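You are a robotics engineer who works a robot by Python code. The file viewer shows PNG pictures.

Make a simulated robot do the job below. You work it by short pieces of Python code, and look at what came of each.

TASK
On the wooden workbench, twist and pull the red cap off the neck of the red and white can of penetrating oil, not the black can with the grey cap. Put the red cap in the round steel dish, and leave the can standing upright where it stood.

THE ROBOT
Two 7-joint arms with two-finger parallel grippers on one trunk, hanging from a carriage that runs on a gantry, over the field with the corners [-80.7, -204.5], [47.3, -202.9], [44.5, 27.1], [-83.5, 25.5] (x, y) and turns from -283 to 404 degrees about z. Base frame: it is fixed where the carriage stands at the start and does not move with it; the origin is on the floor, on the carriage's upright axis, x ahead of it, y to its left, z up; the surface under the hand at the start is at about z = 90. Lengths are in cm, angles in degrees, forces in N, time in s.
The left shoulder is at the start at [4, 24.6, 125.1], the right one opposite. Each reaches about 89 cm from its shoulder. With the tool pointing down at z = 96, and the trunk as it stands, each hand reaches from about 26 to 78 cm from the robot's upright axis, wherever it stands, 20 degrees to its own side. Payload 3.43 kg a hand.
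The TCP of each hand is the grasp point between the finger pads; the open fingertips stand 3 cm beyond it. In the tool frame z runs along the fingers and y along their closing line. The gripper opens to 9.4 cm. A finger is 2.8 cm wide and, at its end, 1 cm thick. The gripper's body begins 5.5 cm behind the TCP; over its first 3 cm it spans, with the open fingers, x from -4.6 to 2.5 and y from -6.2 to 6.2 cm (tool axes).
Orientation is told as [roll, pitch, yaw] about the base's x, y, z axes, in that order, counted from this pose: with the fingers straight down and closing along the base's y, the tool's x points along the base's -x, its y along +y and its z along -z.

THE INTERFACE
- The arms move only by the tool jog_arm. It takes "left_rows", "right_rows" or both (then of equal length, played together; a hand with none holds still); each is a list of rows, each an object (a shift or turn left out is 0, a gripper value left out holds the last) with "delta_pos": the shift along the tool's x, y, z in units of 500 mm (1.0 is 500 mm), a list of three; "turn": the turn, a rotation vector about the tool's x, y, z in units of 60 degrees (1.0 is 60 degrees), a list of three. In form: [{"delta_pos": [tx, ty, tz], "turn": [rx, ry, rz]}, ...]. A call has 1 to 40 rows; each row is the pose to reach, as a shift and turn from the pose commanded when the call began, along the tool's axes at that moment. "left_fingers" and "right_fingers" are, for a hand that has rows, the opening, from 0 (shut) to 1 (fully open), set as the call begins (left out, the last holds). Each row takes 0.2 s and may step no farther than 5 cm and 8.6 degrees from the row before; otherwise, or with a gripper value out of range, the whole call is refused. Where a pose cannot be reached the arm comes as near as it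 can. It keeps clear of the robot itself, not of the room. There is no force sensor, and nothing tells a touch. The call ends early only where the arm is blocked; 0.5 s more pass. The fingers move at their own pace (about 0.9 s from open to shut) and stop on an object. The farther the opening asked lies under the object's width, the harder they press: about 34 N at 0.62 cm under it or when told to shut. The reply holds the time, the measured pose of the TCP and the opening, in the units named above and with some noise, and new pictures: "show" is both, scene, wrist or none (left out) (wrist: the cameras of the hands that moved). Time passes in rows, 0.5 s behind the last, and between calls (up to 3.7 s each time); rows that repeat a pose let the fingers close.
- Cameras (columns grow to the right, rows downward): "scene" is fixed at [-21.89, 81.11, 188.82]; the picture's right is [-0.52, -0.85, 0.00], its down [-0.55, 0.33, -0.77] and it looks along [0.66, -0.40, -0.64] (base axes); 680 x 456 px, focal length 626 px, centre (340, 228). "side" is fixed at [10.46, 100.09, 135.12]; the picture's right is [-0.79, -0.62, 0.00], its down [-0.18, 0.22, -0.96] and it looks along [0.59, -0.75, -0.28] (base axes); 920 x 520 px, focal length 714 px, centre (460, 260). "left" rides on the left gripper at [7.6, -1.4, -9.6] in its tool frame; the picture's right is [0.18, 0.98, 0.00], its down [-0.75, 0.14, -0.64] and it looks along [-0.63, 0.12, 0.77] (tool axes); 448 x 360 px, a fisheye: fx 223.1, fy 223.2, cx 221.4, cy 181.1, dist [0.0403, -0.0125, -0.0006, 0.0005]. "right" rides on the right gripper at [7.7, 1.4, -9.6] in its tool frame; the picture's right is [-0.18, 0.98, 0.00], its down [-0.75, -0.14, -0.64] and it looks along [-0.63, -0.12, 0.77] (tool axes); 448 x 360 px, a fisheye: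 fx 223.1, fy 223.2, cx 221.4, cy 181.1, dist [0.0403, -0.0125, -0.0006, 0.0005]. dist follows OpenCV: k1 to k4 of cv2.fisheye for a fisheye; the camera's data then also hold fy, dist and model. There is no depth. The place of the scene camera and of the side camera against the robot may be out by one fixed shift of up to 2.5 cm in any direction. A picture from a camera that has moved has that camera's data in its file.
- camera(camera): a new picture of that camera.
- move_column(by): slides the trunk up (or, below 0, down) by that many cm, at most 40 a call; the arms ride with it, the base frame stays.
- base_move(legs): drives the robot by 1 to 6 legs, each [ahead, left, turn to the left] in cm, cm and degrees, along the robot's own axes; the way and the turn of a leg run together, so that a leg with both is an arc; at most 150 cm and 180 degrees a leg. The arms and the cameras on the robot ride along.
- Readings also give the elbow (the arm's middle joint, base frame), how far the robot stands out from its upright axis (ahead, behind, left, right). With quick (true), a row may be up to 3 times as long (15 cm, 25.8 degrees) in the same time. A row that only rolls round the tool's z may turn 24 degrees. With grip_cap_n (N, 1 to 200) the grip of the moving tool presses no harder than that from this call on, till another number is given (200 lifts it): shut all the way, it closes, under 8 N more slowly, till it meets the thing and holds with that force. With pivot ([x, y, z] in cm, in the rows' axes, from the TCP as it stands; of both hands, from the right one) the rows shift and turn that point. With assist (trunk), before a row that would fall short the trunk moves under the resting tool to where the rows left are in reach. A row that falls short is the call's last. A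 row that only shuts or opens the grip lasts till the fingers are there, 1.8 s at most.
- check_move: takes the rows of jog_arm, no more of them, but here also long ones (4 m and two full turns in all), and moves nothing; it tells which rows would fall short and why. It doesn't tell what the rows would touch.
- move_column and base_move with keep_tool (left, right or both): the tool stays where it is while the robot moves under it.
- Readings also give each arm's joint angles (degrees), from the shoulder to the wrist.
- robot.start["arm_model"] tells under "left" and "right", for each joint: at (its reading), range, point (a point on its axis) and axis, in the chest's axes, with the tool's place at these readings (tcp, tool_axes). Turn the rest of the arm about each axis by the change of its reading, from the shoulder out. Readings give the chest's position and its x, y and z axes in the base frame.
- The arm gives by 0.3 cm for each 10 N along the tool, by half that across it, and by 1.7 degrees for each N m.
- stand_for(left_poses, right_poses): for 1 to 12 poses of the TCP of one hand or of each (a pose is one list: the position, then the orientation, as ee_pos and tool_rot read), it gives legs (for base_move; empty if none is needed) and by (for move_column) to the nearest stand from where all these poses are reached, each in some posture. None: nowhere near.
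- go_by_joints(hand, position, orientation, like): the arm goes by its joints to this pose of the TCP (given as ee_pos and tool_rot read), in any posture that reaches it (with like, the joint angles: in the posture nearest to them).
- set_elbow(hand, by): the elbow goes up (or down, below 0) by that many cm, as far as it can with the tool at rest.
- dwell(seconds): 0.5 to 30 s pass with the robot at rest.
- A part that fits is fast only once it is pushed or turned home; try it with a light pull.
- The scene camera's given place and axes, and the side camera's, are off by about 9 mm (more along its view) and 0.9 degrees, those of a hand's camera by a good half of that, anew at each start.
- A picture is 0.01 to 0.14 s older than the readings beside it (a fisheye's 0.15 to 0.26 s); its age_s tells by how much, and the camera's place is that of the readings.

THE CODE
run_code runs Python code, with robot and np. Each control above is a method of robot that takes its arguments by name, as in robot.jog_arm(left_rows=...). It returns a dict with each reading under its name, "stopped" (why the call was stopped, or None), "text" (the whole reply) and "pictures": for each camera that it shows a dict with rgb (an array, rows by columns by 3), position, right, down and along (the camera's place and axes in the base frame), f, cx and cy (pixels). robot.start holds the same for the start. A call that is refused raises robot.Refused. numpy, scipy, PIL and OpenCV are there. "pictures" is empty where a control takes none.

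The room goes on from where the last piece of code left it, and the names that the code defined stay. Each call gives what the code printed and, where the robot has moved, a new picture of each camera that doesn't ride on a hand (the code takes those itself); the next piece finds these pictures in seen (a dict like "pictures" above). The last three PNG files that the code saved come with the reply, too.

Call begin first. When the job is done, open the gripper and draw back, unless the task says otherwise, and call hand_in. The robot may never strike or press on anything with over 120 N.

Request:
begin()

```text
The code runs in /workdir/runs/start0.
t: 0.0
left_ee_pos: [33.97, 38.52, 121.3]
left_tool_rot: [0.0, -0.1, 0.0]
left_width: 9.39
left_joint angles: [0.9, 128.6, 20.2, 123.8, -81.4, 42.6, 134.0]
left_elbow: [6.19, 50.26, 147.33]
right_ee_pos: [39.05, 3.23, 130.12]
right_tool_rot: [0.0, 0.1, 0.0]
right_width: 9.4
right_joint angles: [161.0, -0.5, -123.9, 94.4, -45.8, 68.1, -169.0]
right_elbow: [16.55, -21.84, 156.44]
trunk travel left (down, up): [-40.4, 37.7]
robot x, y, heading: [-0.36, -0.03, 0.1]
stands out: [43.7, 9.4, 58.9, 31.6]
chest position: [-0.04, -0.06, 125.07]
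chest axes: [[1.0, 0.0, 0.0], [0.0, 1.0, 0.0], [0.0, 0.0, 1.0]]
at 0 s; pictures: scene, side
```

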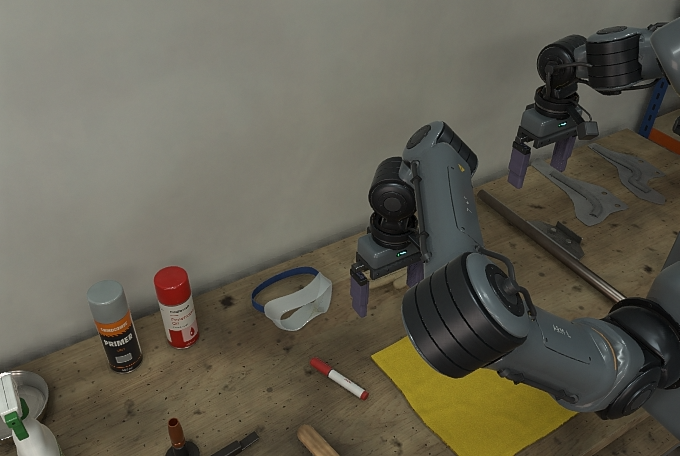

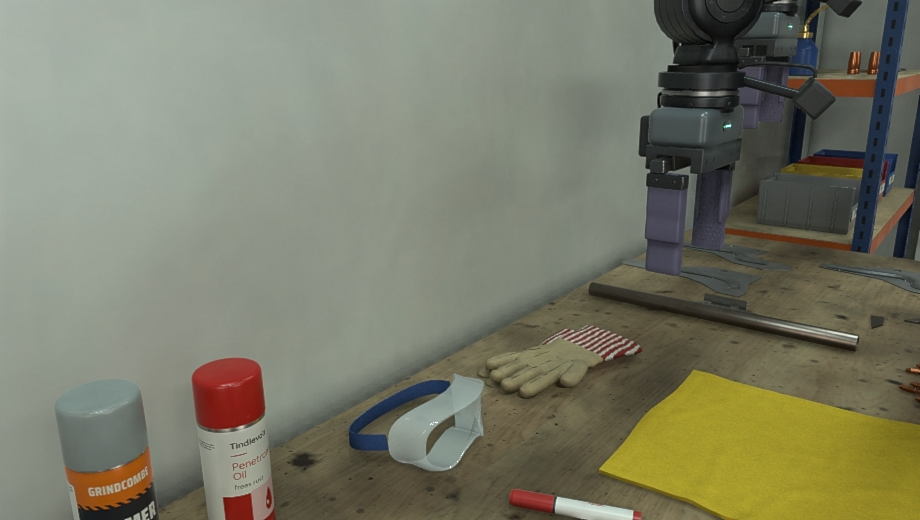

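```python
from PIL import Image
import json
print({k:(v if k not in('pictures','arm_model','text') else '...') for k,v in robot.start.items()})
print(robot.start['arm_model'])
for k,p in robot.start['pictures'].items():
    print(k,{a:b for a,b in p.items() if a!='rgb'})
L=robot.camera(camera='left');R=robot.camera(camera='right')
for r,n in((L,'left'),(R,'right')):
    p=r['pictures'][n]
    print({a:b for a,b in p.items() if a!='rgb'})
    Image.fromarray(p['rgb']).resize((896,720),Image.LANCZOS).save(n+'.png')
Image.fromarray(robot.start['pictures']['scene']['rgb']).resize((1360,912),Image.LANCZOS).save('sc.png')
```

```text
{'stopped': None, 'text': '...', 't': 0.0, 'left_ee_pos': [33.97, 38.52, 121.3], 'left_tool_rot': [0.0, -0.1, 0.0], 'left_width': 9.39, 'left_joint angles': [0.9, 128.6, 20.2, 123.8, -81.4, 42.6, 134.0], 'left_elbow': [6.19, 50.26, 147.33], 'right_ee_pos': [39.05, 3.23, 130.12], 'right_tool_rot': [0.0, 0.1, 0.0], 'right_width': 9.4, 'right_joint angles': [161.0, -0.5, -123.9, 94.4, -45.8, 68.1, -169.0], 'right_elbow': [16.55, -21.84, 156.44], 'trunk travel left (down, up)': [-40.4, 37.7], 'robot x, y, heading': [-0.36, -0.03, 0.1], 'stands out': [43.7, 9.4, 58.9, 31.6], 'chest position': [-0.04, -0.06, 125.07], 'chest axes': [[1.0, 0.0, 0.0], [0.0, 1.0, 0.0], [0.0, 0.0, 1.0]], 'pictures': '...', 'arm_model': '...'}
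{'left': {'at': [0.91, 128.63, 20.22, 123.8, -81.36, 42.62, 134.0], 'range': [[-66.0, 170.0], [-23.0, 147.0], [-147.0, 147.0], [2.0, 144.0], [-84.0, 84.0], [-115.0, 115.0], [-172.0, 172.0]], 'point': [[4.0, 17.32, 0.0], [4.0, 24.62, 0.0], [3.9, 32.56, 6.35], [6.59, 50.41, 22.04], [30.31, 34.69, 21.03], [33.99, 38.5, 15.28], [33.99, 38.5, 9.78]], 'axis': [[0.0, -1.0, 0.0], [0.9999, 0.0, 0.0159], [0.0099, -0.7812, -0.6242], [0.3572, 0.5858, -0.7275], [-0.5113, -0.5292, -0.6772], [-0.7192, 0.6948, 0.0], [0.0, 0.0, 1.0]], 'slides': [False, False, False, False, False, False, False], 'tcp': [33.99, 38.5, -3.72], 'tool_axes': [[-1.0, 0.0003, 0.0], [0.0003, 1.0, 0.0], [0.0, 0.0, -1.0]]}, 'right': {'at': [160.96, -0.47, -123.9, 94.39, -45.82, 68.15, -169.01], 'range': [[-66.0, 170.0], [-23.0, 147.0], [-147.0, 147.0], [2.0, 144.0], [-84.0, 84.0], [-115.0, 115.0], [-172.0, 172.0]], 'point': [[4.0, -17.32, 0.0], [4.0, -24.62, 0.0], [7.32, -24.54, 9.61], [16.69, -21.75, 31.44], [31.95, 1.88, 26.98], [39.07, 3.26, 24.07], [39.07, 3.26, 18.57]], 'axis': [[0.0, -1.0, 0.0], [0.9453, 0.0, -0.3263], [0.3262, 0.0081, 0.9452], [-0.7861, 0.5577, 0.2665], [0.3655, 0.0716, 0.9281], [-0.1903, 0.9817, -0.0008], [-0.0001, -0.0009, -1.0]], 'slides': [False, False, False, False, False, False, False], 'tcp': [39.07, 3.25, 5.07], 'tool_axes': [[-1.0, 0.0004, 0.0001], [0.0004, 1.0, -0.0009], [-0.0001, -0.0009, -1.0]]}}
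scene {'position': array([-21.89,  81.11, 188.82]), 'right': array([-0.5218, -0.853 ,  0.    ]), 'down': array([-0.5461,  0.3341, -0.7682]), 'along': array([ 0.6553, -0.4009, -0.6402]), 'f': 626.4, 'cx': 340.0, 'cy': 228.0, 'age_s': 0.08}
right {'position': array([ 31.46,   4.56, 139.65]), 'right': array([ 1.851e-01,  9.827e-01, -8.000e-04]), 'down': array([ 0.7542, -0.1416,  0.6412]), 'along': array([ 0.63  , -0.1192, -0.7673]), 'f': 223.1, 'cx': 221.4, 'cy': 181.1, 'fy': 223.2, 'dist': array([ 0.0403, -0.0125, -0.0006,  0.0005]), 'model': 'fisheye', 'age_s': 0.227}
left {'position': array([ 26.29,  37.03, 130.89]), 'right': array([-1.823e-01,  9.833e-01,  1.000e-04]), 'down': array([0.7538, 0.1396, 0.6422]), 'along': array([ 0.6313,  0.1171, -0.7666]), 'f': 223.1, 'cx': 221.4, 'cy': 181.1, 'fy': 223.2, 'dist': array([ 0.0403, -0.0125, -0.0006,  0.0005]), 'model': 'fisheye', 'age_s': 0.231}
side {'position': array([ 10.46, 100.09, 135.12]), 'right': array([-0.7851, -0.6193,  0.    ]), 'down': array([-0.1754,  0.2223, -0.9591]), 'along': array([ 0.594 , -0.753 , -0.2832]), 'f': 714.3, 'cx': 460.0, 'cy': 260.0, 'age_s': 0.119}
{'position': array([ 26.29,  37.03, 130.89]), 'right': array([-1.823e-01,  9.833e-01,  1.000e-04]), 'down': array([0.7538, 0.1396, 0.6422]), 'along': array([ 0.6313,  0.1171, -0.7666]), 'f': 223.1, 'cx': 221.4, 'cy': 181.1, 'fy': 223.2, 'dist': array([ 0.0403, -0.0125, -0.0006,  0.0005]), 'model': 'fisheye', 'age_s': 0.231}
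{'position': array([ 31.46,   4.56, 139.65]), 'right': array([ 1.851e-01,  9.827e-01, -8.000e-04]), 'down': array([ 0.7542, -0.1416,  0.6412]), 'along': array([ 0.63  , -0.1192, -0.7673]), 'f': 223.1, 'cx': 221.4, 'cy': 181.1, 'fy': 223.2, 'dist': array([ 0.0403, -0.0125, -0.0006,  0.0005]), 'model': 'fisheye', 'age_s': 0.227}
at 0 s; pictures: left.png, right.png, sc.png
```

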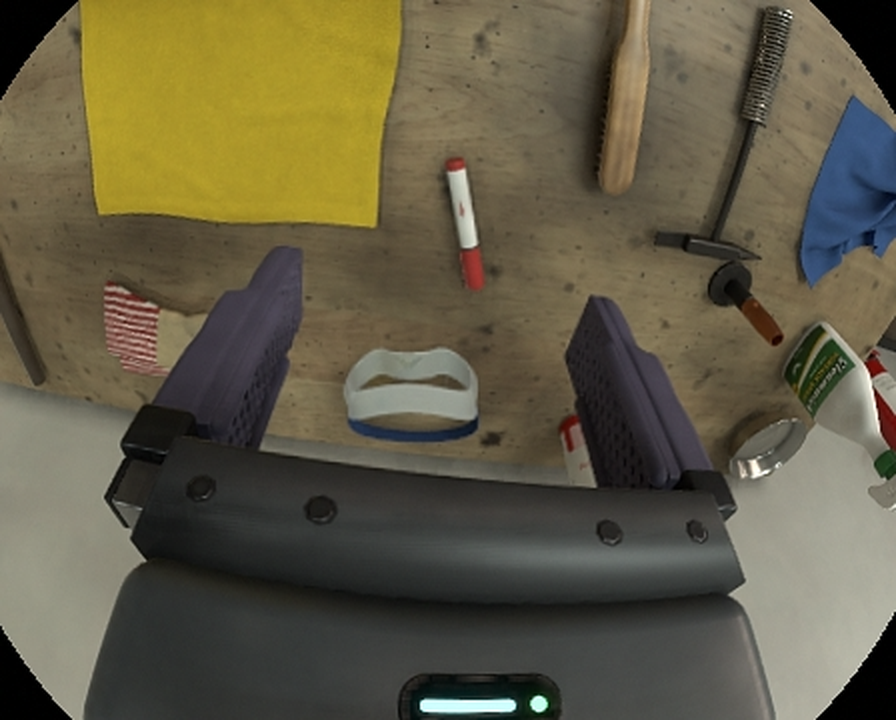

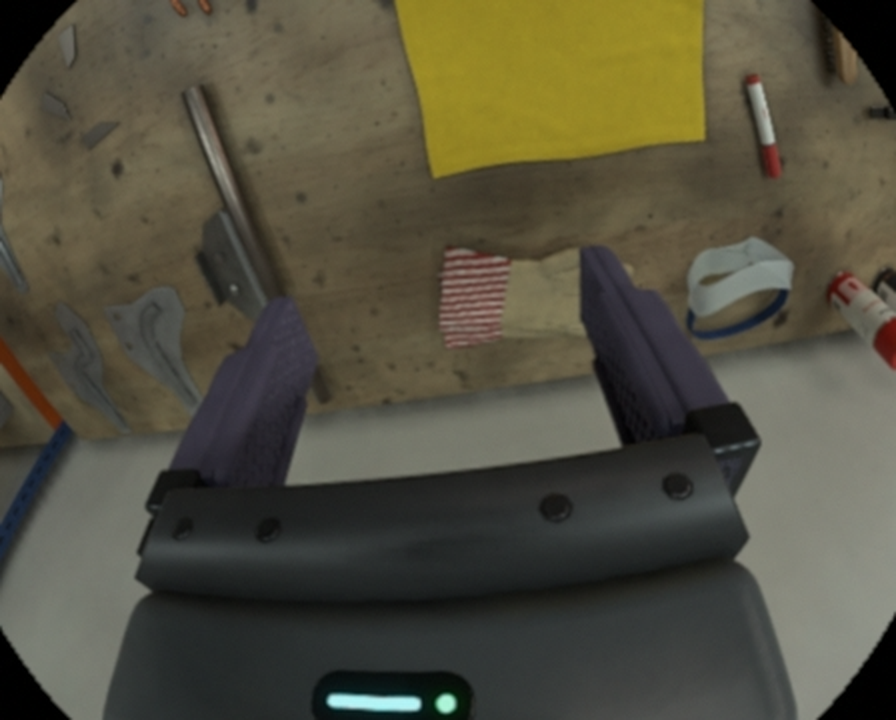

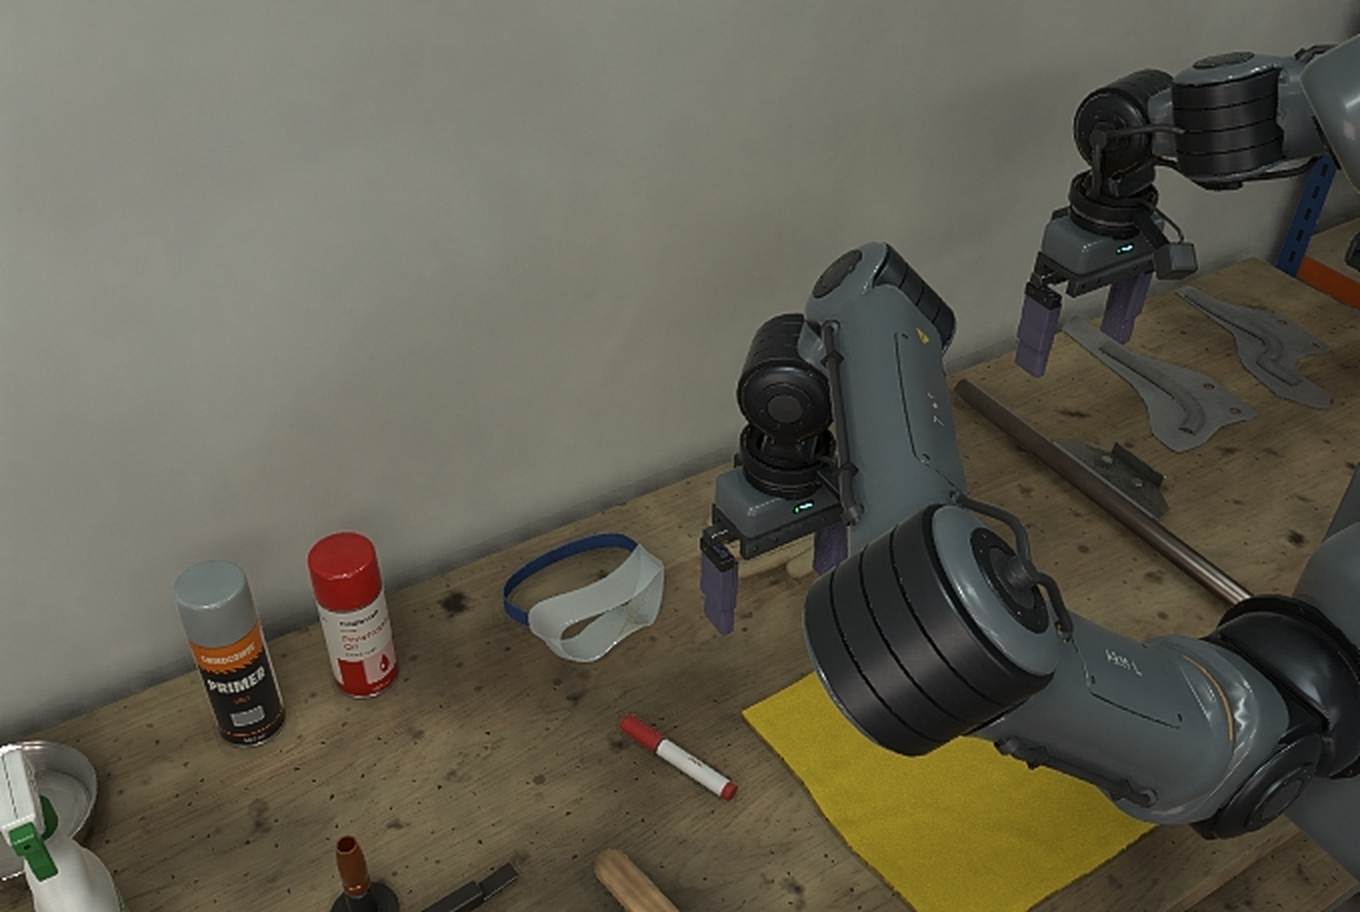

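```python
import cv2
from scipy.spatial.transform import Rotation as Rot
np.set_printoptions(precision=2,suppress=True)
def ray(p,u,v):
    if p.get('model')=='fisheye':
        K=np.array([[p['f'],0,p['cx']],[0,p['fy'],p['cy']],[0,0,1]])
        x=(u-p['cx'])/p['f'];y=(v-p['cy'])/p['fy']
        td=np.hypot(x,y);t=td;k=p['dist']
        for _ in range(30):
            t=td/(1+k[0]*t**2+k[1]*t**4+k[2]*t**6+k[3]*t**8)
        s=np.sin(t)/max(td,1e-9)
        d=np.array([x*s,y*s,np.cos(t)])
    else:
        d=np.array([(u-p['cx'])/p['f'],(v-p['cy'])/p['f'],1])
    w=d[0]*np.array(p['right'])+d[1]*np.array(p['down'])+d[2]*np.array(p['along'])
    return np.array(p['position'],float),w/np.linalg.norm(w)
def proj(p,P):
    P=np.atleast_2d(np.array(P,float))-p['position']
    x=P@p['right'];y=P@p['down'];z=P@p['along']
    if p.get('model')=='fisheye':
        r=np.hypot(x,y);t=np.arctan2(r,z);k=p['dist']
        td=t*(1+k[0]*t**2+k[1]*t**4+k[2]*t**6+k[3]*t**8)
        return np.c_[p['cx']+p['f']*td*x/r,p['cy']+p['fy']*td*y/r]
    return np.c_[p['cx']+p['f']*x/z,p['cy']+p['f']*y/z]
def onz(p,u,v,z):
    o,d=ray(p,u,v);return o+d*(z-o[2])/d[2]
def tri(*obs):
    A=np.zeros((3,3));b=np.zeros(3);rs=[ray(*o) for o in obs]
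    for o,d in rs:
        M=np.eye(3)-np.outer(d,d);A+=M;b+=M@o
    P=np.linalg.solve(A,b)
    return P,[round(float(np.linalg.norm(np.cross(P-o,d))),2) for o,d in rs]
S0=robot.start['pictures']['scene'];D0=robot.start['pictures']['side'];L0=L['pictures']['left'];R0=R['pictures']['right']
print('redcap top',tri((S0,171,277),(D0,227,371)))
print('greycap top',tri((S0,105,292),(D0,98,397)))
print('marker red end',tri((S0,312,361),(D0,511,497),(L0,237,144),(R0,386,88)))
print('marker other end',tri((S0,366,396),(L0,227.5,80),(R0,376,38)))
print('cloth corner',tri((S0,371,356),(D0,600,470),(L0,188.5,113),(R0,352.5,70)))
print('stain',tri((S0,227,301),(D0,303,460),(L0,246,219)))
for n,(u,v) in dict(canbase=(184,338),blackbase=(126,361),dish=(15,405),wall1=(0,370),wall2=(350,240),wall3=(630,128),nozzle=(180,455)).items(): print(n,onz(S0,u,v,90))
for n,(u,v) in dict(dish=(383,222),spraybase=(408,178),nozzle=(365,142),wall=(250,233),hammerhead=(355,124)).items(): print(n,onz(L0,u,v,90))
```

```text
redcap top (array([ 68.54,  63.7 , 104.67]), [0.07, 0.07])
greycap top (array([ 69.26,  75.75, 106.45]), [0.0, 0.0])
marker red end (array([48.68, 44.6 , 89.15]), [0.64, 1.32, 0.96, 0.91])
marker other end (array([36.23, 40.23, 89.05]), [0.6, 0.29, 0.45])
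cloth corner (array([43.74, 33.72, 88.8 ]), [0.59, 1.32, 0.76, 1.04])
stain (array([72.3 , 52.71, 88.74]), [0.18, 0.93, 1.04])
canbase [66.   64.56 90.  ]
blackbase [66.39 76.37 90.  ]
dish [67.07 96.8  90.  ]
wall1 [76.98 97.84 90.  ]
wall2 [74.15 19.53 90.  ]
wall3 [ 73.75 -81.02  90.  ]
nozzle [41.65 74.45 90.  ]
dish [ 68.11 103.03  90.  ]
spraybase [48.52 98.33 90.  ]
nozzle [41.92 74.47 90.  ]
wall [78.66 55.61 90.  ]
hammerhead [38.47 69.23 90.  ]
at 0 s; pictures: none, as the robot has not moved
```

```python
from scipy.optimize import least_squares
AM=robot.start['arm_model']
R00=np.diag([-1.,1,-1])
def rpy2R(r): return Rot.from_euler('xyz',r,degrees=True).as_matrix()@R00
def R2rpy(R): return Rot.from_matrix(R@R00.T).as_euler('xyz',degrees=True)
def fk(h,q):
    m=AM[h];R=np.eye(3);t=np.zeros(3);pts=[]
    for i in range(7):
        a=np.array(m['axis'][i]);a=a/np.linalg.norm(a);p=np.array(m['point'][i])
        pts.append(R@p+t)
        Ri=Rot.from_rotvec(a*np.radians(q[i]-m['at'][i])).as_matrix()
        t=R@(p-Ri@p)+t;R=R@Ri
    return R@np.array(m['tcp'])+t,R@np.array(m['tool_axes']).T,np.array(pts)
def Rz(a): return Rot.from_euler('z',a,degrees=True).as_matrix()
def fkw(h,q,st):
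    p,R,pts=fk(h,q);C=Rz(st[3]);c=np.array(st[:3])
    return C@p+c,C@R,pts@C.T+c
def ik(h,P,R,st,q0=None,n=12,seed=0):
    rg=np.array(AM[h]['range']);rs=np.random.RandomState(seed);out=[]
    mid=rg.mean(1);hw=(rg[:,1]-rg[:,0])/2
    for k in range(n):
        s=np.clip(q0,rg[:,0]+1,rg[:,1]-1) if (q0 is not None and k==0) else mid+hw*rs.uniform(-.8,.8,7)
        def f(q):
            p,Rq,_=fkw(h,q,st)
            return np.r_[p-P,30*Rot.from_matrix(Rq@R.T).as_rotvec(),0.15*((q-mid)/hw)**3]
        r=least_squares(f,s,bounds=(rg[:,0],rg[:,1]),max_nfev=80)
        if np.linalg.norm(r.fun[:6])<0.15:
            if not any(np.abs(r.x-o).max()<8 for o in out): out.append(r.x)
    return out
def sideR(az,tilt,camup=True):
    z=Rz(az)@np.array([np.cos(np.radians(tilt)),0,-np.sin(np.radians(tilt))])
    x=Rz(az)@np.array([np.sin(np.radians(tilt)),0,np.cos(np.radians(tilt))])
    if not camup:x=-x
    return np.c_[x,np.cross(z,x),z]
print('edge',onz(S0,620,428,89),onz(S0,560,452,89))
import time
for st in ([22,24,125,30],[28,24,125,35]):
    print(st)
    for az,tilt,cu in((30,15,True),(30,22,False),(10,15,True)):
        t0=time.time()
        for q in ik('right',np.array([68,63.5,95]),sideR(az,tilt,cu),st,n=6):
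            print(' R',az,tilt,cu,q.round(0),fkw('right',q,st)[2][3])
    for yaw in (30,210):
        for q in ik('left',np.array([68,63.5,103.5]),rpy2R([0,0,yaw]),st,n=6):
            print(' L',yaw,q.round(0),fkw('left',q,st)[2][3])
print(time.time()-t0)
```

```text
edge [ 6.03  4.96 89.  ] [ 8.3  17.72 89.  ]
[22, 24, 125, 30]
 R 30 15 True [  74.   -0. -112.   81.    4.  -81.  -72.] [ 64.17  23.49 114.64]
 R 30 15 True [ 19. -20. -49.  74.  55. -23. 171.] [41.14 22.78 96.39]
 R 30 15 True [  68.   -0. -112.   78.   35.  -79. -103.] [ 62.97  22.91 111.21]
 R 30 22 False [ 60.   1. -98.  79.  38. -76.  62.] [ 61.72  21.33 107.48]
 R 30 22 False [  93.  -18. -126.   73.  -62.  -55. -172.] [ 58.43  31.72 124.86]
 R 10 15 True [  67.  -10. -101.   65.  -13.  -96.  -60.] [ 59.24  27.47 111.68]
 L 210 [ 114.    9. -127.   71.  -66.   33.  -29.] [ 39.11  65.73 137.05]
[28, 24, 125, 35]
 R 30 15 True [  73.   -0. -106.   86.  -29.  -92.  -44.] [ 69.89  27.03 114.01]
 R 30 15 True [  39.   -8.  -86.   74.   83.  -53. -172.] [58.15 24.55 99.4 ]
 R 30 15 True [ 13. -20. -52.  80.  63. -20. 166.] [44.64 22.81 95.36]
 R 30 22 False [  68.    4. -104.   89.    9.  -90.   97.] [ 70.55  24.59 111.43]
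 R 30 22 False [  77.  -11. -104.   76.  -84.  -77. -171.] [ 66.09  31.95 117.08]
 R 10 15 True [  64.   -8.  -98.   73.  -16. -106.  -57.] [ 65.28  29.34 110.04]
 L 210 [ 116.   12. -124.   83.  -65.   29.  -25.] [ 39.92  67.91 138.39]
2.5310018062591553
at 0 s; pictures: none, as the robot has not moved
```

```python
def crop(p,box,s,name):
    im=Image.fromarray(p['rgb']).crop(box);im=im.resize((int(im.width*s),int(im.height*s)),Image.LANCZOS);im.save(name);return im
crop(S0,(480,200,680,456),4,'a.png')
crop(D0,(30,330,330,520),4,'b.png')
print(proj(S0,[[0,0,z] for z in (90,100,110,125,140)]))
for st in ([28,24,125,35],[28,24,135,35]):
    print(st)
    for yaw in (-60,-30,0,60,90,120,150):
        for q in ik('left',np.array([68,63.5,103.5]),rpy2R([0,0,yaw]),st,n=8):
            print(' L',yaw,q.round(0),fkw('left',q,st)[2][3])
```

```text
[[668.57 437.66]
 [688.85 404.21]
 [711.79 366.36]
 [752.5  299.22]
 [803.21 215.58]]
[28, 24, 125, 35]
 L -60 [ 116.   12. -124.   83.  -65.   29.   65.] [ 39.92  67.93 138.37]
 L -30 [ 116.   12. -124.   83.  -65.   29.   94.] [ 39.92  67.99 138.26]
 L 0 [ 115.   12. -123.   83.  -66.   28.  124.] [ 39.92  68.2  137.92]
 L 60 [ 122.    8. -135.   86.  -53.   35. -169.] [ 40.01  65.77 141.21]
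 L 90 [ 119.   11. -128.   84.  -61.   31. -143.] [ 39.93  67.18 139.47]
 L 120 [ 117.   12. -126.   83.  -63.   30. -115.] [ 39.92  67.7  138.73]
 L 150 [ 117.   12. -125.   83.  -64.   29.  -85.] [ 39.92  67.87 138.46]
[28, 24, 135, 35]
 L -60 [ 102.   13. -121.   79.  -65.   17.   62.] [ 41.61  69.43 140.68]
 L -30 [ 102.   13. -120.   79.  -65.   17.   92.] [ 41.59  69.48 140.56]
 L 0 [ 101.   13. -119.   78.  -66.   16.  121.] [ 41.52  69.64 140.17]
 L 60 [ 110.    8. -134.   82.  -52.   25. -170.] [ 42.38  67.31 144.32]
 L 60 [ 89.  16. -97.  73. -83.   1. 172.] [ 40.74  70.96 133.85]
 L 90 [ 105.   11. -126.   80.  -60.   20. -145.] [ 41.89  68.7  142.17]
 L 120 [ 103.   12. -123.   79.  -63.   18. -117.] [ 41.7   69.2  141.18]
 L 150 [ 103.   13. -121.   79.  -64.   17.  -88.] [ 41.63  69.37 140.81]
at 0 s; pictures: a.png, b.png
```

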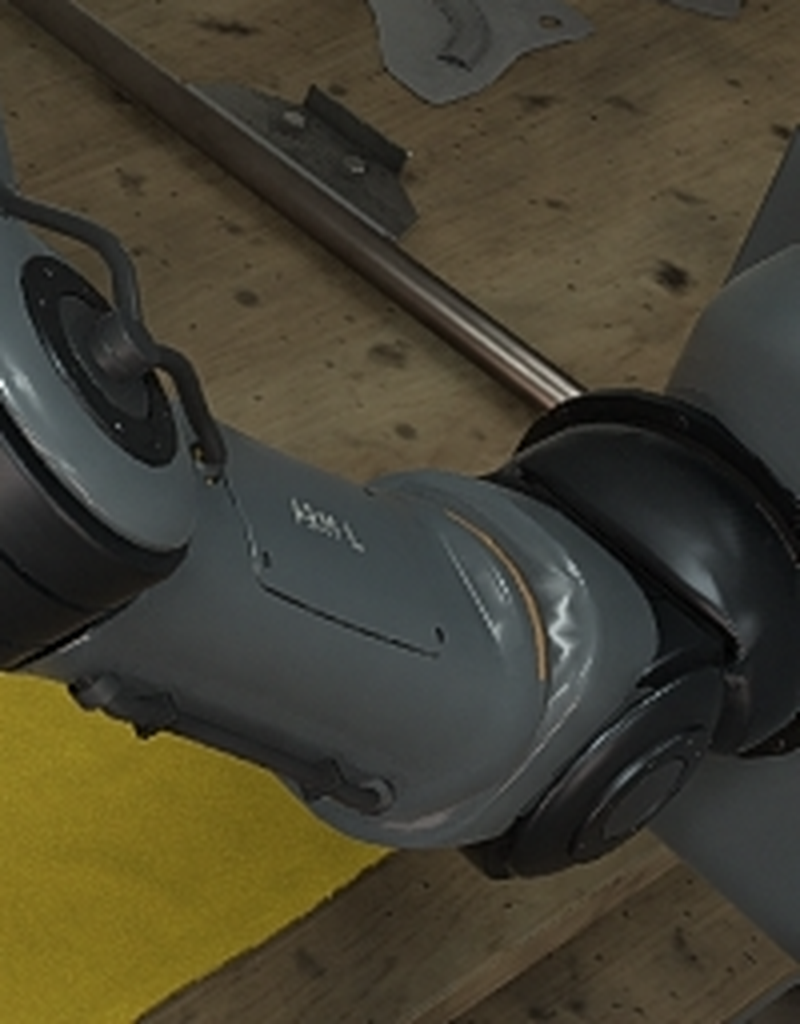

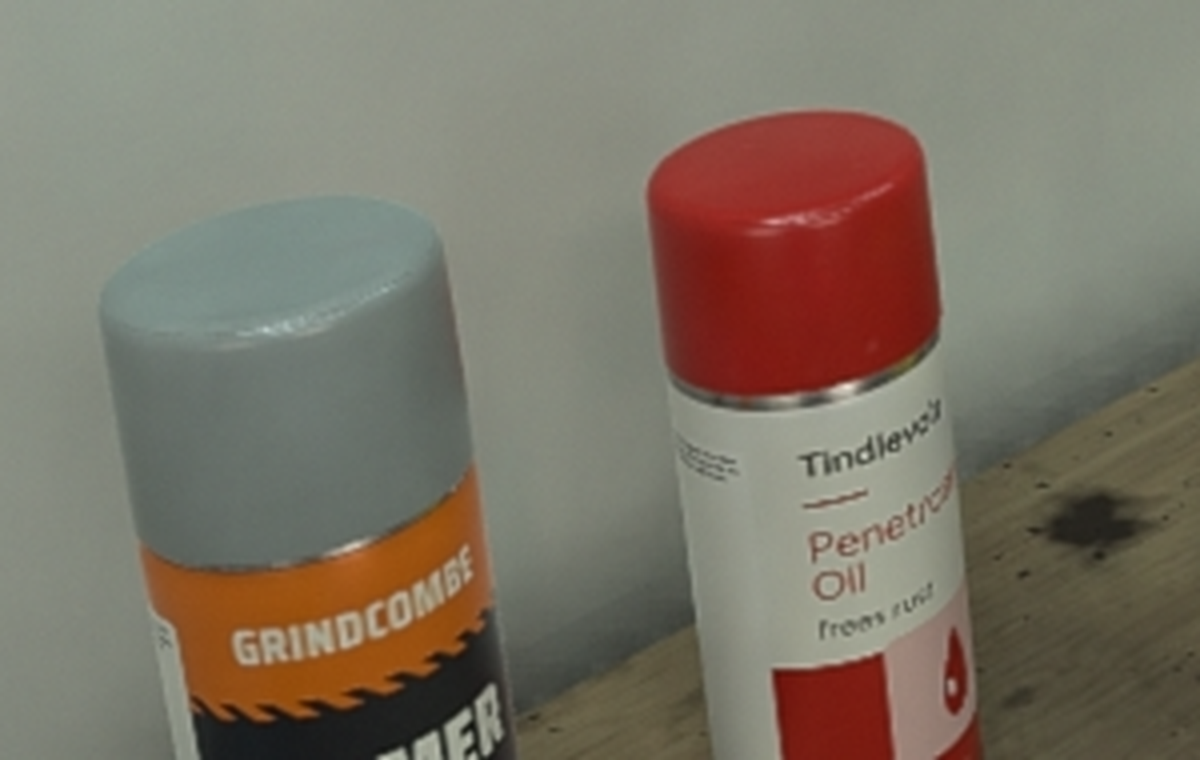

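```python
ST=dict(robot.start)
def upd(r,pr=True):
    for k,v in r.items():
        if k not in('pictures','text'):ST[k]=v
    if pr:
        print('t',r.get('t'),'stopped',r.get('stopped'))
        for h in('left','right'):
            if h+'_ee_pos' in r: print(' ',h,r[h+'_ee_pos'],r[h+'_tool_rot'],'w',r[h+'_width'],r[h+'_joint angles'],'elb',r[h+'_elbow'])
        print('  base',r.get('robot x, y, heading'),'chest',r.get('chest position'))
    return r
def pose(h): return np.array(ST[h+'_ee_pos'],float),rpy2R(ST[h+'_tool_rot'])
def stand():
    a=np.array(ST['chest axes'])[0]
    return list(ST['chest position'])+[np.degrees(np.arctan2(a[1],a[0]))]
def mkrows(h,P,R=None,step=2.5,ast=6,hold=0):
    P0,R0_=pose(h)
    if R is None:R=R0_
    d=R0_.T@(np.array(P,float)-P0);rv=Rot.from_matrix(R0_.T@R).as_rotvec(degrees=True)
    n=max(1,int(np.ceil(max(np.linalg.norm(d)/step,np.linalg.norm(rv)/ast))))
    rows=[{'delta_pos':(d*k/n/50).tolist(),'turn':(rv*k/n/60).tolist()} for k in range(1,n+1)]
    return rows+[rows[-1]]*hold
def goto(h,P,R=None,step=2.5,ast=6,fingers=None,**kw):
    rows=mkrows(h,P,R,step,ast)
    a={h+'_rows':rows}
    if fingers is not None:a[h+'_fingers']=fingers
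    r=upd(robot.jog_arm(**a,**kw))
    return r
def chk(h,P,R=None,step=2.5,ast=6):
    r=robot.check_move(**{h+'_rows':mkrows(h,P,R,step,ast)});print(r['text']);return r
def cam(n,save=None,s=2):
    p=robot.camera(camera=n)['pictures'][n]
    if save: Image.fromarray(p['rgb']).resize((int(p['rgb'].shape[1]*s),int(p['rgb'].shape[0]*s)),Image.LANCZOS).save(save)
    return p
r=chk('right',[39,3.2,130],rpy2R([0,45,0]))
print({k:v for k,v in r.items() if k!='text'})
```

```text
every row is in reach
{'stopped': None, 'every row is in reach': '', 'pictures': {}}
at 0 s; pictures: scene, side
```

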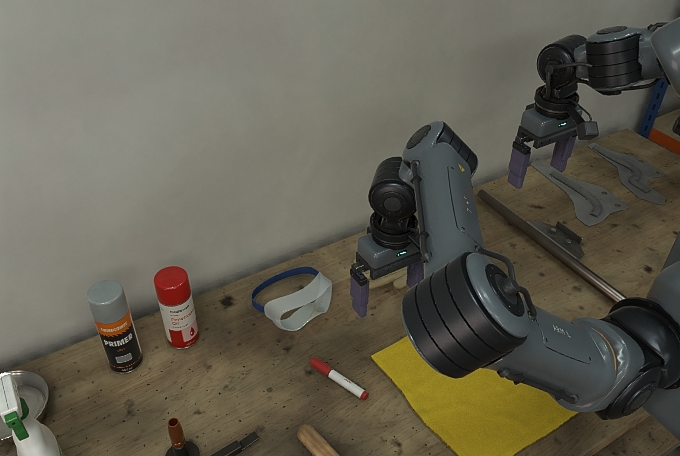

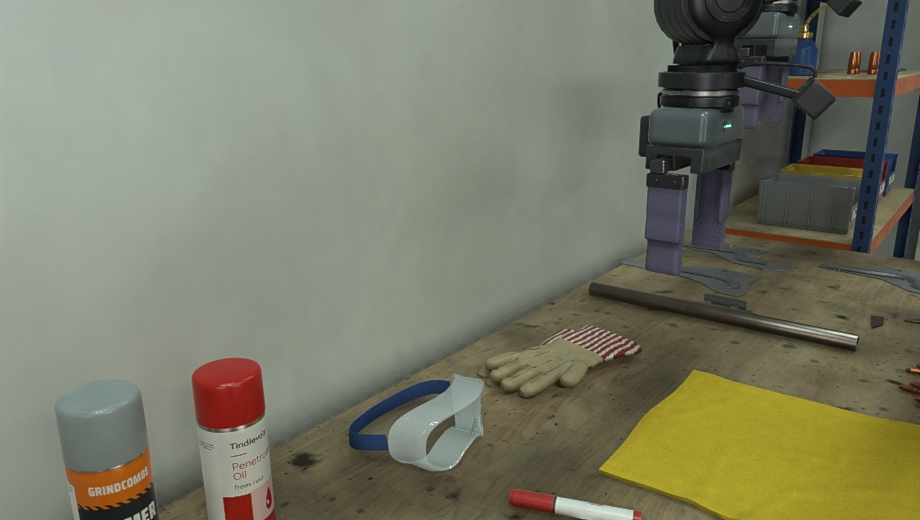

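```python
goto('right',[39,3.2,130],rpy2R([0,45,0]))
R1=cam('right','right.png')
```

```text
t 2.1 stopped None
  left [33.97, 38.52, 121.3] [0.0, -0.1, 0.0] w 9.39 [0.9, 128.6, 20.2, 123.8, -81.4, 42.6, 134.0] elb [6.19, 50.26, 147.33]
  right [38.97, 3.26, 130.05] [-0.3, 44.9, 0.0] w 9.4 [140.8, -1.8, -130.7, 75.6, -17.6, 107.7, -147.8] elb [27.42, -21.14, 150.08]
  base [-0.36, -0.03, 0.1] chest [-0.05, -0.06, 125.07]
at 2 s; pictures: scene, side, right.png
```

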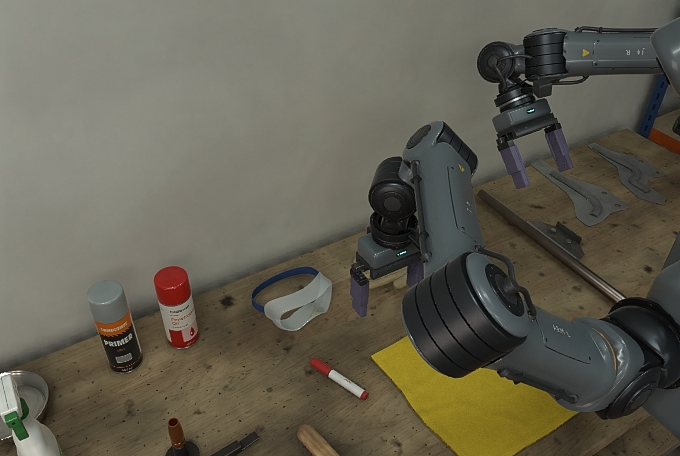

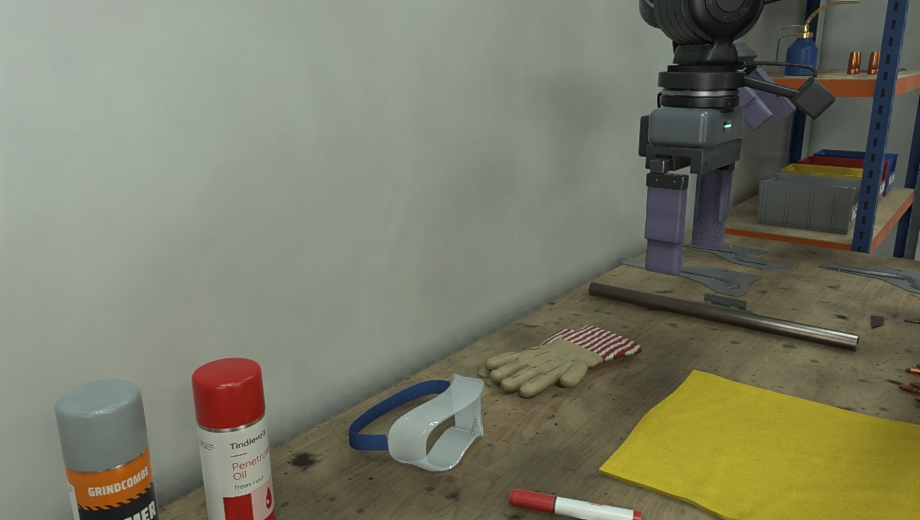

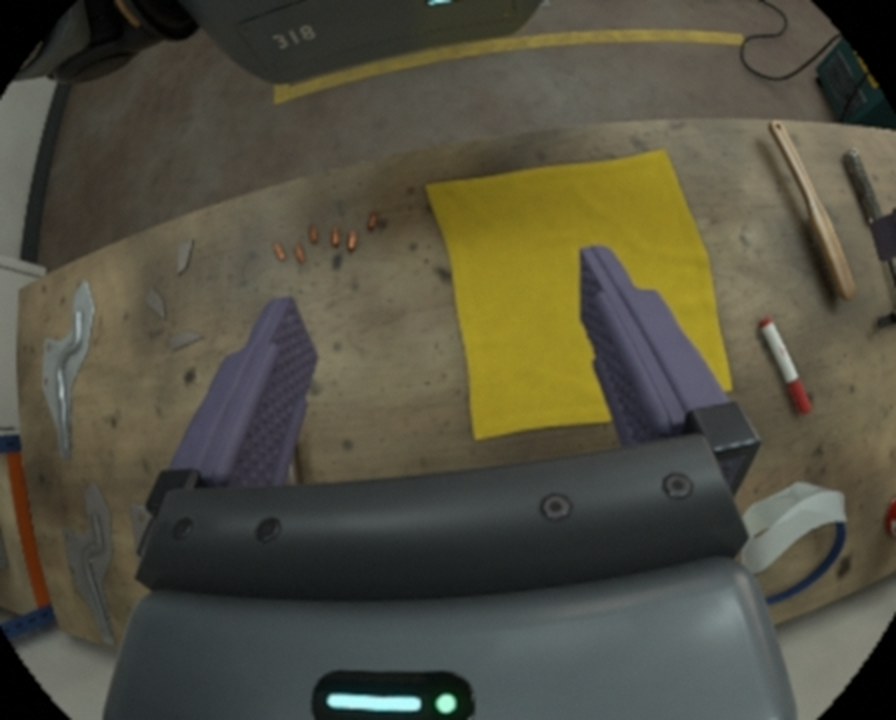

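```python
for u,v in((140,41),(200,27),(258,14)):
    o,d=ray(R1,u,v)
    print([o+d*(x-o[0])/d[0] for x in (5,9,12)])
print('edge',onz(R1,220,70,89),onz(R1,340,60,89))
print('cloth corner',tri((R0,217,88.5),(R1,237.5,219),(L0,49,107),(D0,694,370)))
print('marker',tri((R0,376,38),(R1,381.5,159.5),(L0,227.5,80)))
print('marker',tri((R0,386,88),(R1,402.5,206),(L0,237,144)))
r=robot.stand_for(left_poses=[[68,63.5,103.5,0,0,0],[68,63.5,113,0,0,-30]],right_poses=[[68,63.5,95]+R2rpy(sideR(30,15)).tolist()])
print(r['text'])
```

```text
[array([  5.  , -13.17, 107.29]), array([  9.  , -11.16, 111.22]), array([ 12.  ,  -9.65, 114.17])]
[array([  5.  ,  -0.02, 106.58]), array([  9.  ,   0.51, 110.59]), array([ 12.  ,   0.91, 113.6 ])]
[array([  5.  ,  12.08, 107.64]), array([  9.  ,  11.25, 111.53]), array([ 12.  ,  10.63, 114.45])]
edge [ 5.37  1.65 89.  ] [ 6.07 36.15 89.  ]
cloth corner (array([45.11,  0.71, 89.15]), [0.62, 0.15, 0.81, 1.33])
marker (array([36.16, 39.88, 90.12]), [0.28, 0.35, 0.13])
marker (array([49.01, 44.43, 90.21]), [0.35, 0.4, 0.23])
legs: [[22.63, 26.83, 0.0], [0.0, 0.0, 15.0]]
by: -10.0
at 2 s; pictures: scene, side
```

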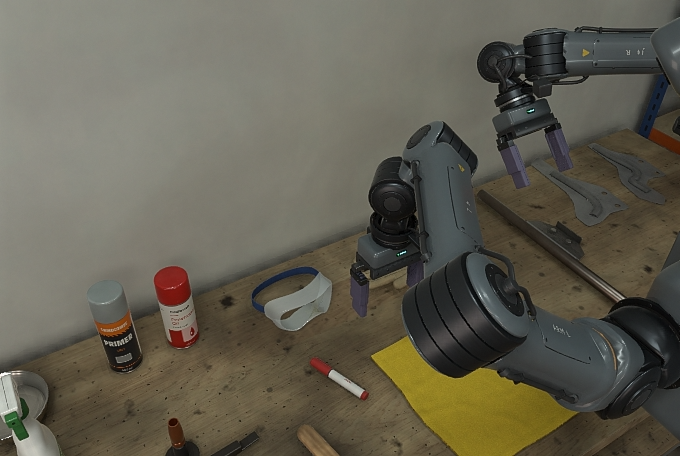

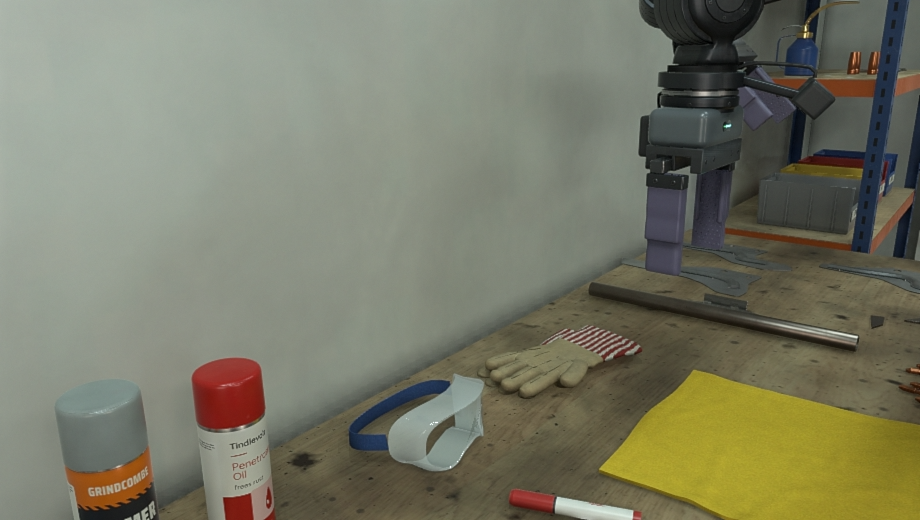

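```python
st=[24,25,125,25]
can=np.array([68,63.5,0.])
Rg=sideR(27,15)
qs=[74,0,-112,81,4,-81,-72]
for back,z in((0,95),(9,97.4),(12,98),(14,114)):
    P=can+[0,0,z]-back*Rz(27)@np.array([1,0,0])
    for q in ik('right',P,Rg,st,q0=qs,n=1): print(back,z,q.round(0),fkw('right',q,st)[2][3])
for yaw in (-30,0,27,60,120):
  for z in(103.5,120):
    for q in ik('left',can+[0,0,z],rpy2R([0,0,yaw]),st,q0=ST['left_joint angles'],n=8): print('L',yaw,z,q.round(0),fkw('left',q,st)[2][3])
```

```text
0 95 [  73.   -7. -112.   78.   -1.  -84.  -68.] [ 63.6   24.08 114.23]
9 97.4 [  70.   -6. -104.   93.  -27.  -99.  -50.] [ 63.43  23.4  112.73]
12 98 [  68.   -6. -103.   97.  -26. -104.  -52.] [ 63.06  23.18 111.67]
14 114 [  72.   -5.  -88.  111.   -8. -114.  -86.] [ 64.43  23.22 114.71]
L -30 103.5 [ 117.   20. -125.   85.  -67.   27.   97.] [ 40.42  70.2  138.05]
L -30 120 [ 137.   13. -135.   79.  -69.   51.   92.] [ 37.19  64.11 148.03]
L 0 103.5 [ 116.   21. -124.   85.  -68.   26.  127.] [ 40.43  70.4  137.7 ]
L 60 103.5 [ 122.   17. -135.   87.  -57.   32. -168.] [ 40.4   68.44 140.57]
L 60 120 [ 142.    9. -144.   82.  -55.   56. -170.] [ 36.34  62.04 149.94]
L 120 103.5 [ 118.   20. -127.   85.  -65.   28. -112.] [ 40.41  69.96 138.45]
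L 120 120 [ 138.   12. -137.   80.  -67.   51. -117.] [ 37.06  63.83 148.33]
at 2 s; pictures: none, as the robot has not moved
```

```python
def w2now(P,R,st):
    s=stand();C=Rz(s[3]-st[3])
    return C@(np.array(P,float)-st[:3])+s[:3],C@R
Pr,Rr=np.array([54,42,112.]),sideR(45,15)
Pl,Rl=np.array([52,66,124.]),rpy2R([0,0,0])
qr=ik('right',Pr,Rr,st,q0=[70,-6,-104,93,-27,-99,-50],n=6);print([(q.round(0),fkw('right',q,st)[2][3]) for q in qr])
ql=ik('left',Pl,Rl,st,q0=[137,13,-135,79,-69,51,122],n=6);print([(q.round(0),fkw('left',q,st)[2][3]) for q in ql])
print(w2now(Pr,Rr,st)[0],R2rpy(w2now(Pr,Rr,st)[1]),w2now(Pl,Rl,st)[0])
```

```text
[]
[(array([ 156.,   36., -134.,  110.,  -77.,   47.,  124.]), array([ 22.11,  71.01, 150.48])), (array([-21., 147.,  41., 111., -71.,  49., 126.]), array([ 21.58,  69.63, 151.71]))]
[ 34.32   2.67 112.07] [   0.   75. -160.] [ 42.65  25.27 124.07]
at 2 s; pictures: none, as the robot has not moved
```

```python
for P,az,ti in(([56,46,108],50,30),([58,46,110],55,25),([56,44,108],45,35),([58,48,108],50,20)):
    qr=ik('right',np.array(P,float),sideR(az,ti),st,q0=[70,-6,-104,93,-27,-99,-50],n=4);print(P,az,ti,[(q.round(0),fkw('right',q,st)[2][3],fkw('right',q,st)[2][5]) for q in qr])
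```

```text
[56, 46, 108] 50 30 [(array([  32.,   15.,  -58.,  138.,  -30.,  -94., -108.]), array([57.88,  6.94, 97.48]), array([ 45.42,  33.4 , 117.5 ]))]
[58, 46, 110] 55 25 [(array([  29.,   16.,  -48.,  139.,  -39.,  -85., -108.]), array([57.01,  5.7 , 96.79]), array([ 48.12,  31.9 , 118.03]))]
[56, 44, 108] 45 35 [(array([  31.,   14.,  -59.,  140.,  -17., -103., -117.]), array([57.28,  7.15, 97.08]), array([ 44.99,  33.  , 118.89]))]
[58, 48, 108] 50 20 [(array([ 62.,  22., -80., 134., -40., -87., -69.]), array([ 68.57,   7.67, 110.37]), array([ 46.52,  34.32, 114.49])), (array([ -1., -12., -60., 133.,  67., -51., 124.]), array([34.89, 13.77, 92.45]), array([ 46.52,  34.33, 114.5 ]))]
at 2 s; pictures: none, as the robot has not moved
```

```python
Pr,Rr=np.array([57,57,113.]),sideR(33,25)
Pl,Rl=np.array([48,78,128.]),rpy2R([0,0,0])
qr=ik('right',Pr,Rr,st,q0=[70,-6,-104,93,-27,-99,-50],n=4);print([(q.round(0),fkw('right',q,st)[2][3]) for q in qr])
ql=ik('left',Pl,Rl,st,q0=[137,13,-135,79,-69,51,122],n=4);print([(q.round(0),fkw('left',q,st)[2][3]) for q in ql])
print(w2now(Pr,Rr,st)[0],R2rpy(w2now(Pr,Rr,st)[1]),w2now(Pl,Rl,st)[0])
```

```text
[(array([  62.,   -1.,  -78.,  113.,   -6., -107., -100.]), array([ 63.68,  20.53, 109.55]))]
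[(array([-14., 147.,  23.,  97., -78.,  54.,  97.]), array([ 18.86,  69.  , 152.48]))]
[ 43.38  15.   113.07] [  -0.   65. -172.] [ 44.1   37.83 128.07]
at 2 s; pictures: none, as the robot has not moved
```

```python
Pl=np.array([55,77,126.])
ql=ik('left',Pl,Rl,st,q0=[147,25,-135,85,-69,51,122],n=4);print([(q.round(0),fkw('left',q,st)[2][3]) for q in ql])
ql=[q for q in ql if q[2]<0]
P,R=w2now(Pl,Rl,st);print(P)
try:
    upd(robot.go_by_joints(hand='left',position=P.tolist(),orientation=R2rpy(R).tolist(),like=ql[0].tolist()))
except robot.Refused as e: print('refused',e)
```

```text
[(array([ 152.,   30., -147.,   87.,  -80.,   51.,   99.]), array([ 25.58,  69.84, 150.56]))]
[ 50.02  33.97 126.07]
t 8.2 stopped None
  left [50.04, 33.85, 126.0] [0.2, -0.2, -25.1] w 9.39 [151.9, 30.4, -145.7, 86.9, -81.2, 49.9, 99.1] elb [20.14, 40.31, 150.17]
  right [38.94, 3.26, 130.09] [-0.2, 44.9, 0.0] w 9.4 [140.6, -1.5, -130.4, 75.7, -16.8, 107.5, -146.7] elb [27.12, -21.37, 149.92]
  base [-0.36, -0.03, 0.1] chest [-0.05, -0.06, 125.06]
at 8 s; pictures: scene, side
```

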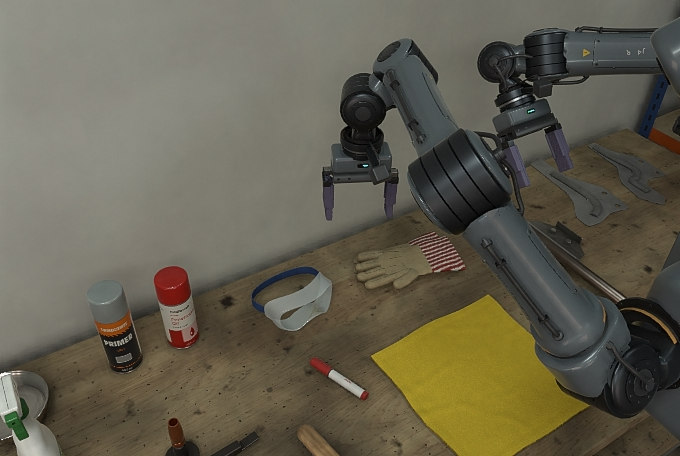

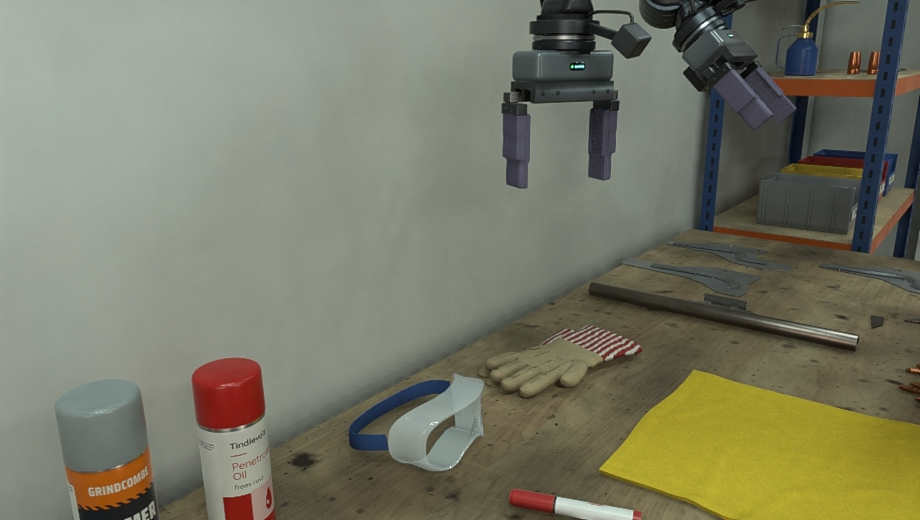

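```python
L1=cam('left')
P,R=w2now(Pr,Rr,st);print(P)
try:
    upd(robot.go_by_joints(hand='right',position=P.tolist(),orientation=R2rpy(R).tolist(),like=qr[0].tolist()))
except robot.Refused as e: print('refused',e)
print(ST['stands out'])
R2=cam('right','right.png')
```

```text
[ 43.38  15.   113.06]
t 13.6 stopped None
  left [50.06, 33.85, 126.03] [0.2, -0.2, -25.1] w 9.39 [152.0, 30.2, -146.1, 86.9, -81.0, 50.2, 99.1] elb [20.45, 40.25, 150.51]
  right [43.47, 15.11, 113.02] [-0.6, 65.1, -172.1] w 9.4 [69.4, -0.2, -87.2, 113.5, 16.9, -107.0, -111.8] elb [35.66, -21.44, 113.25]
  base [-0.36, -0.03, 0.1] chest [-0.04, -0.06, 125.03]
[55.4, 9.4, 48.4, 30.4]
at 14 s; pictures: scene, side, right.png
```

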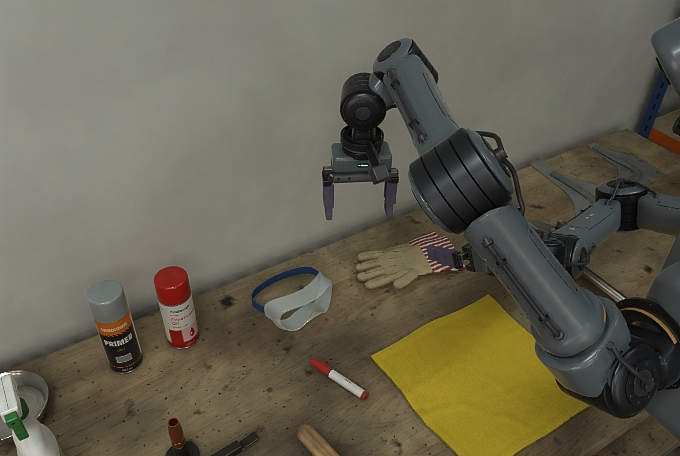

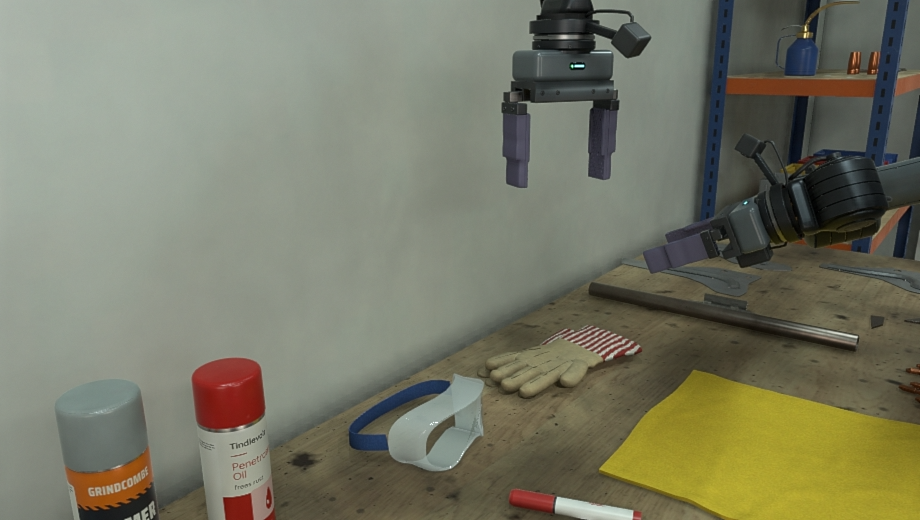

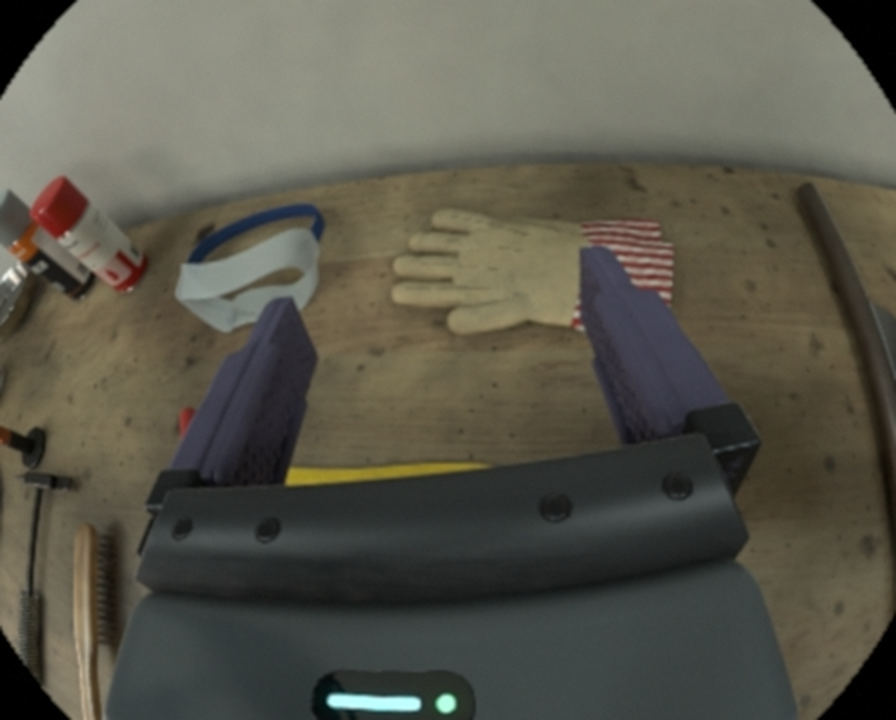

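```python
upd(robot.base_move(legs=[[0,24.5,0],[0,0,25],[10*np.cos(np.radians(25)),-10*np.sin(np.radians(25)),0]]))
upd(robot.dwell(seconds=0.6),False)
L2=cam('left','left.png');R3=cam('right','right.png')
```

```text
t 17.7 stopped None
  left [41.12, 76.26, 126.21] [0.1, -0.1, -0.4] w 9.39 [152.0, 30.2, -146.1, 86.9, -81.0, 50.2, 99.1] elb [11.63, 69.75, 150.5]
  right [43.15, 56.35, 113.07] [-0.1, 65.2, -147.3] w 9.4 [69.5, -0.4, -87.2, 113.3, 16.8, -107.4, -111.7] elb [51.43, 20.11, 113.28]
  base [9.9, 24.46, 24.8] chest [10.07, 24.62, 125.12]
at 18 s; pictures: scene, side, left.png, right.png
```

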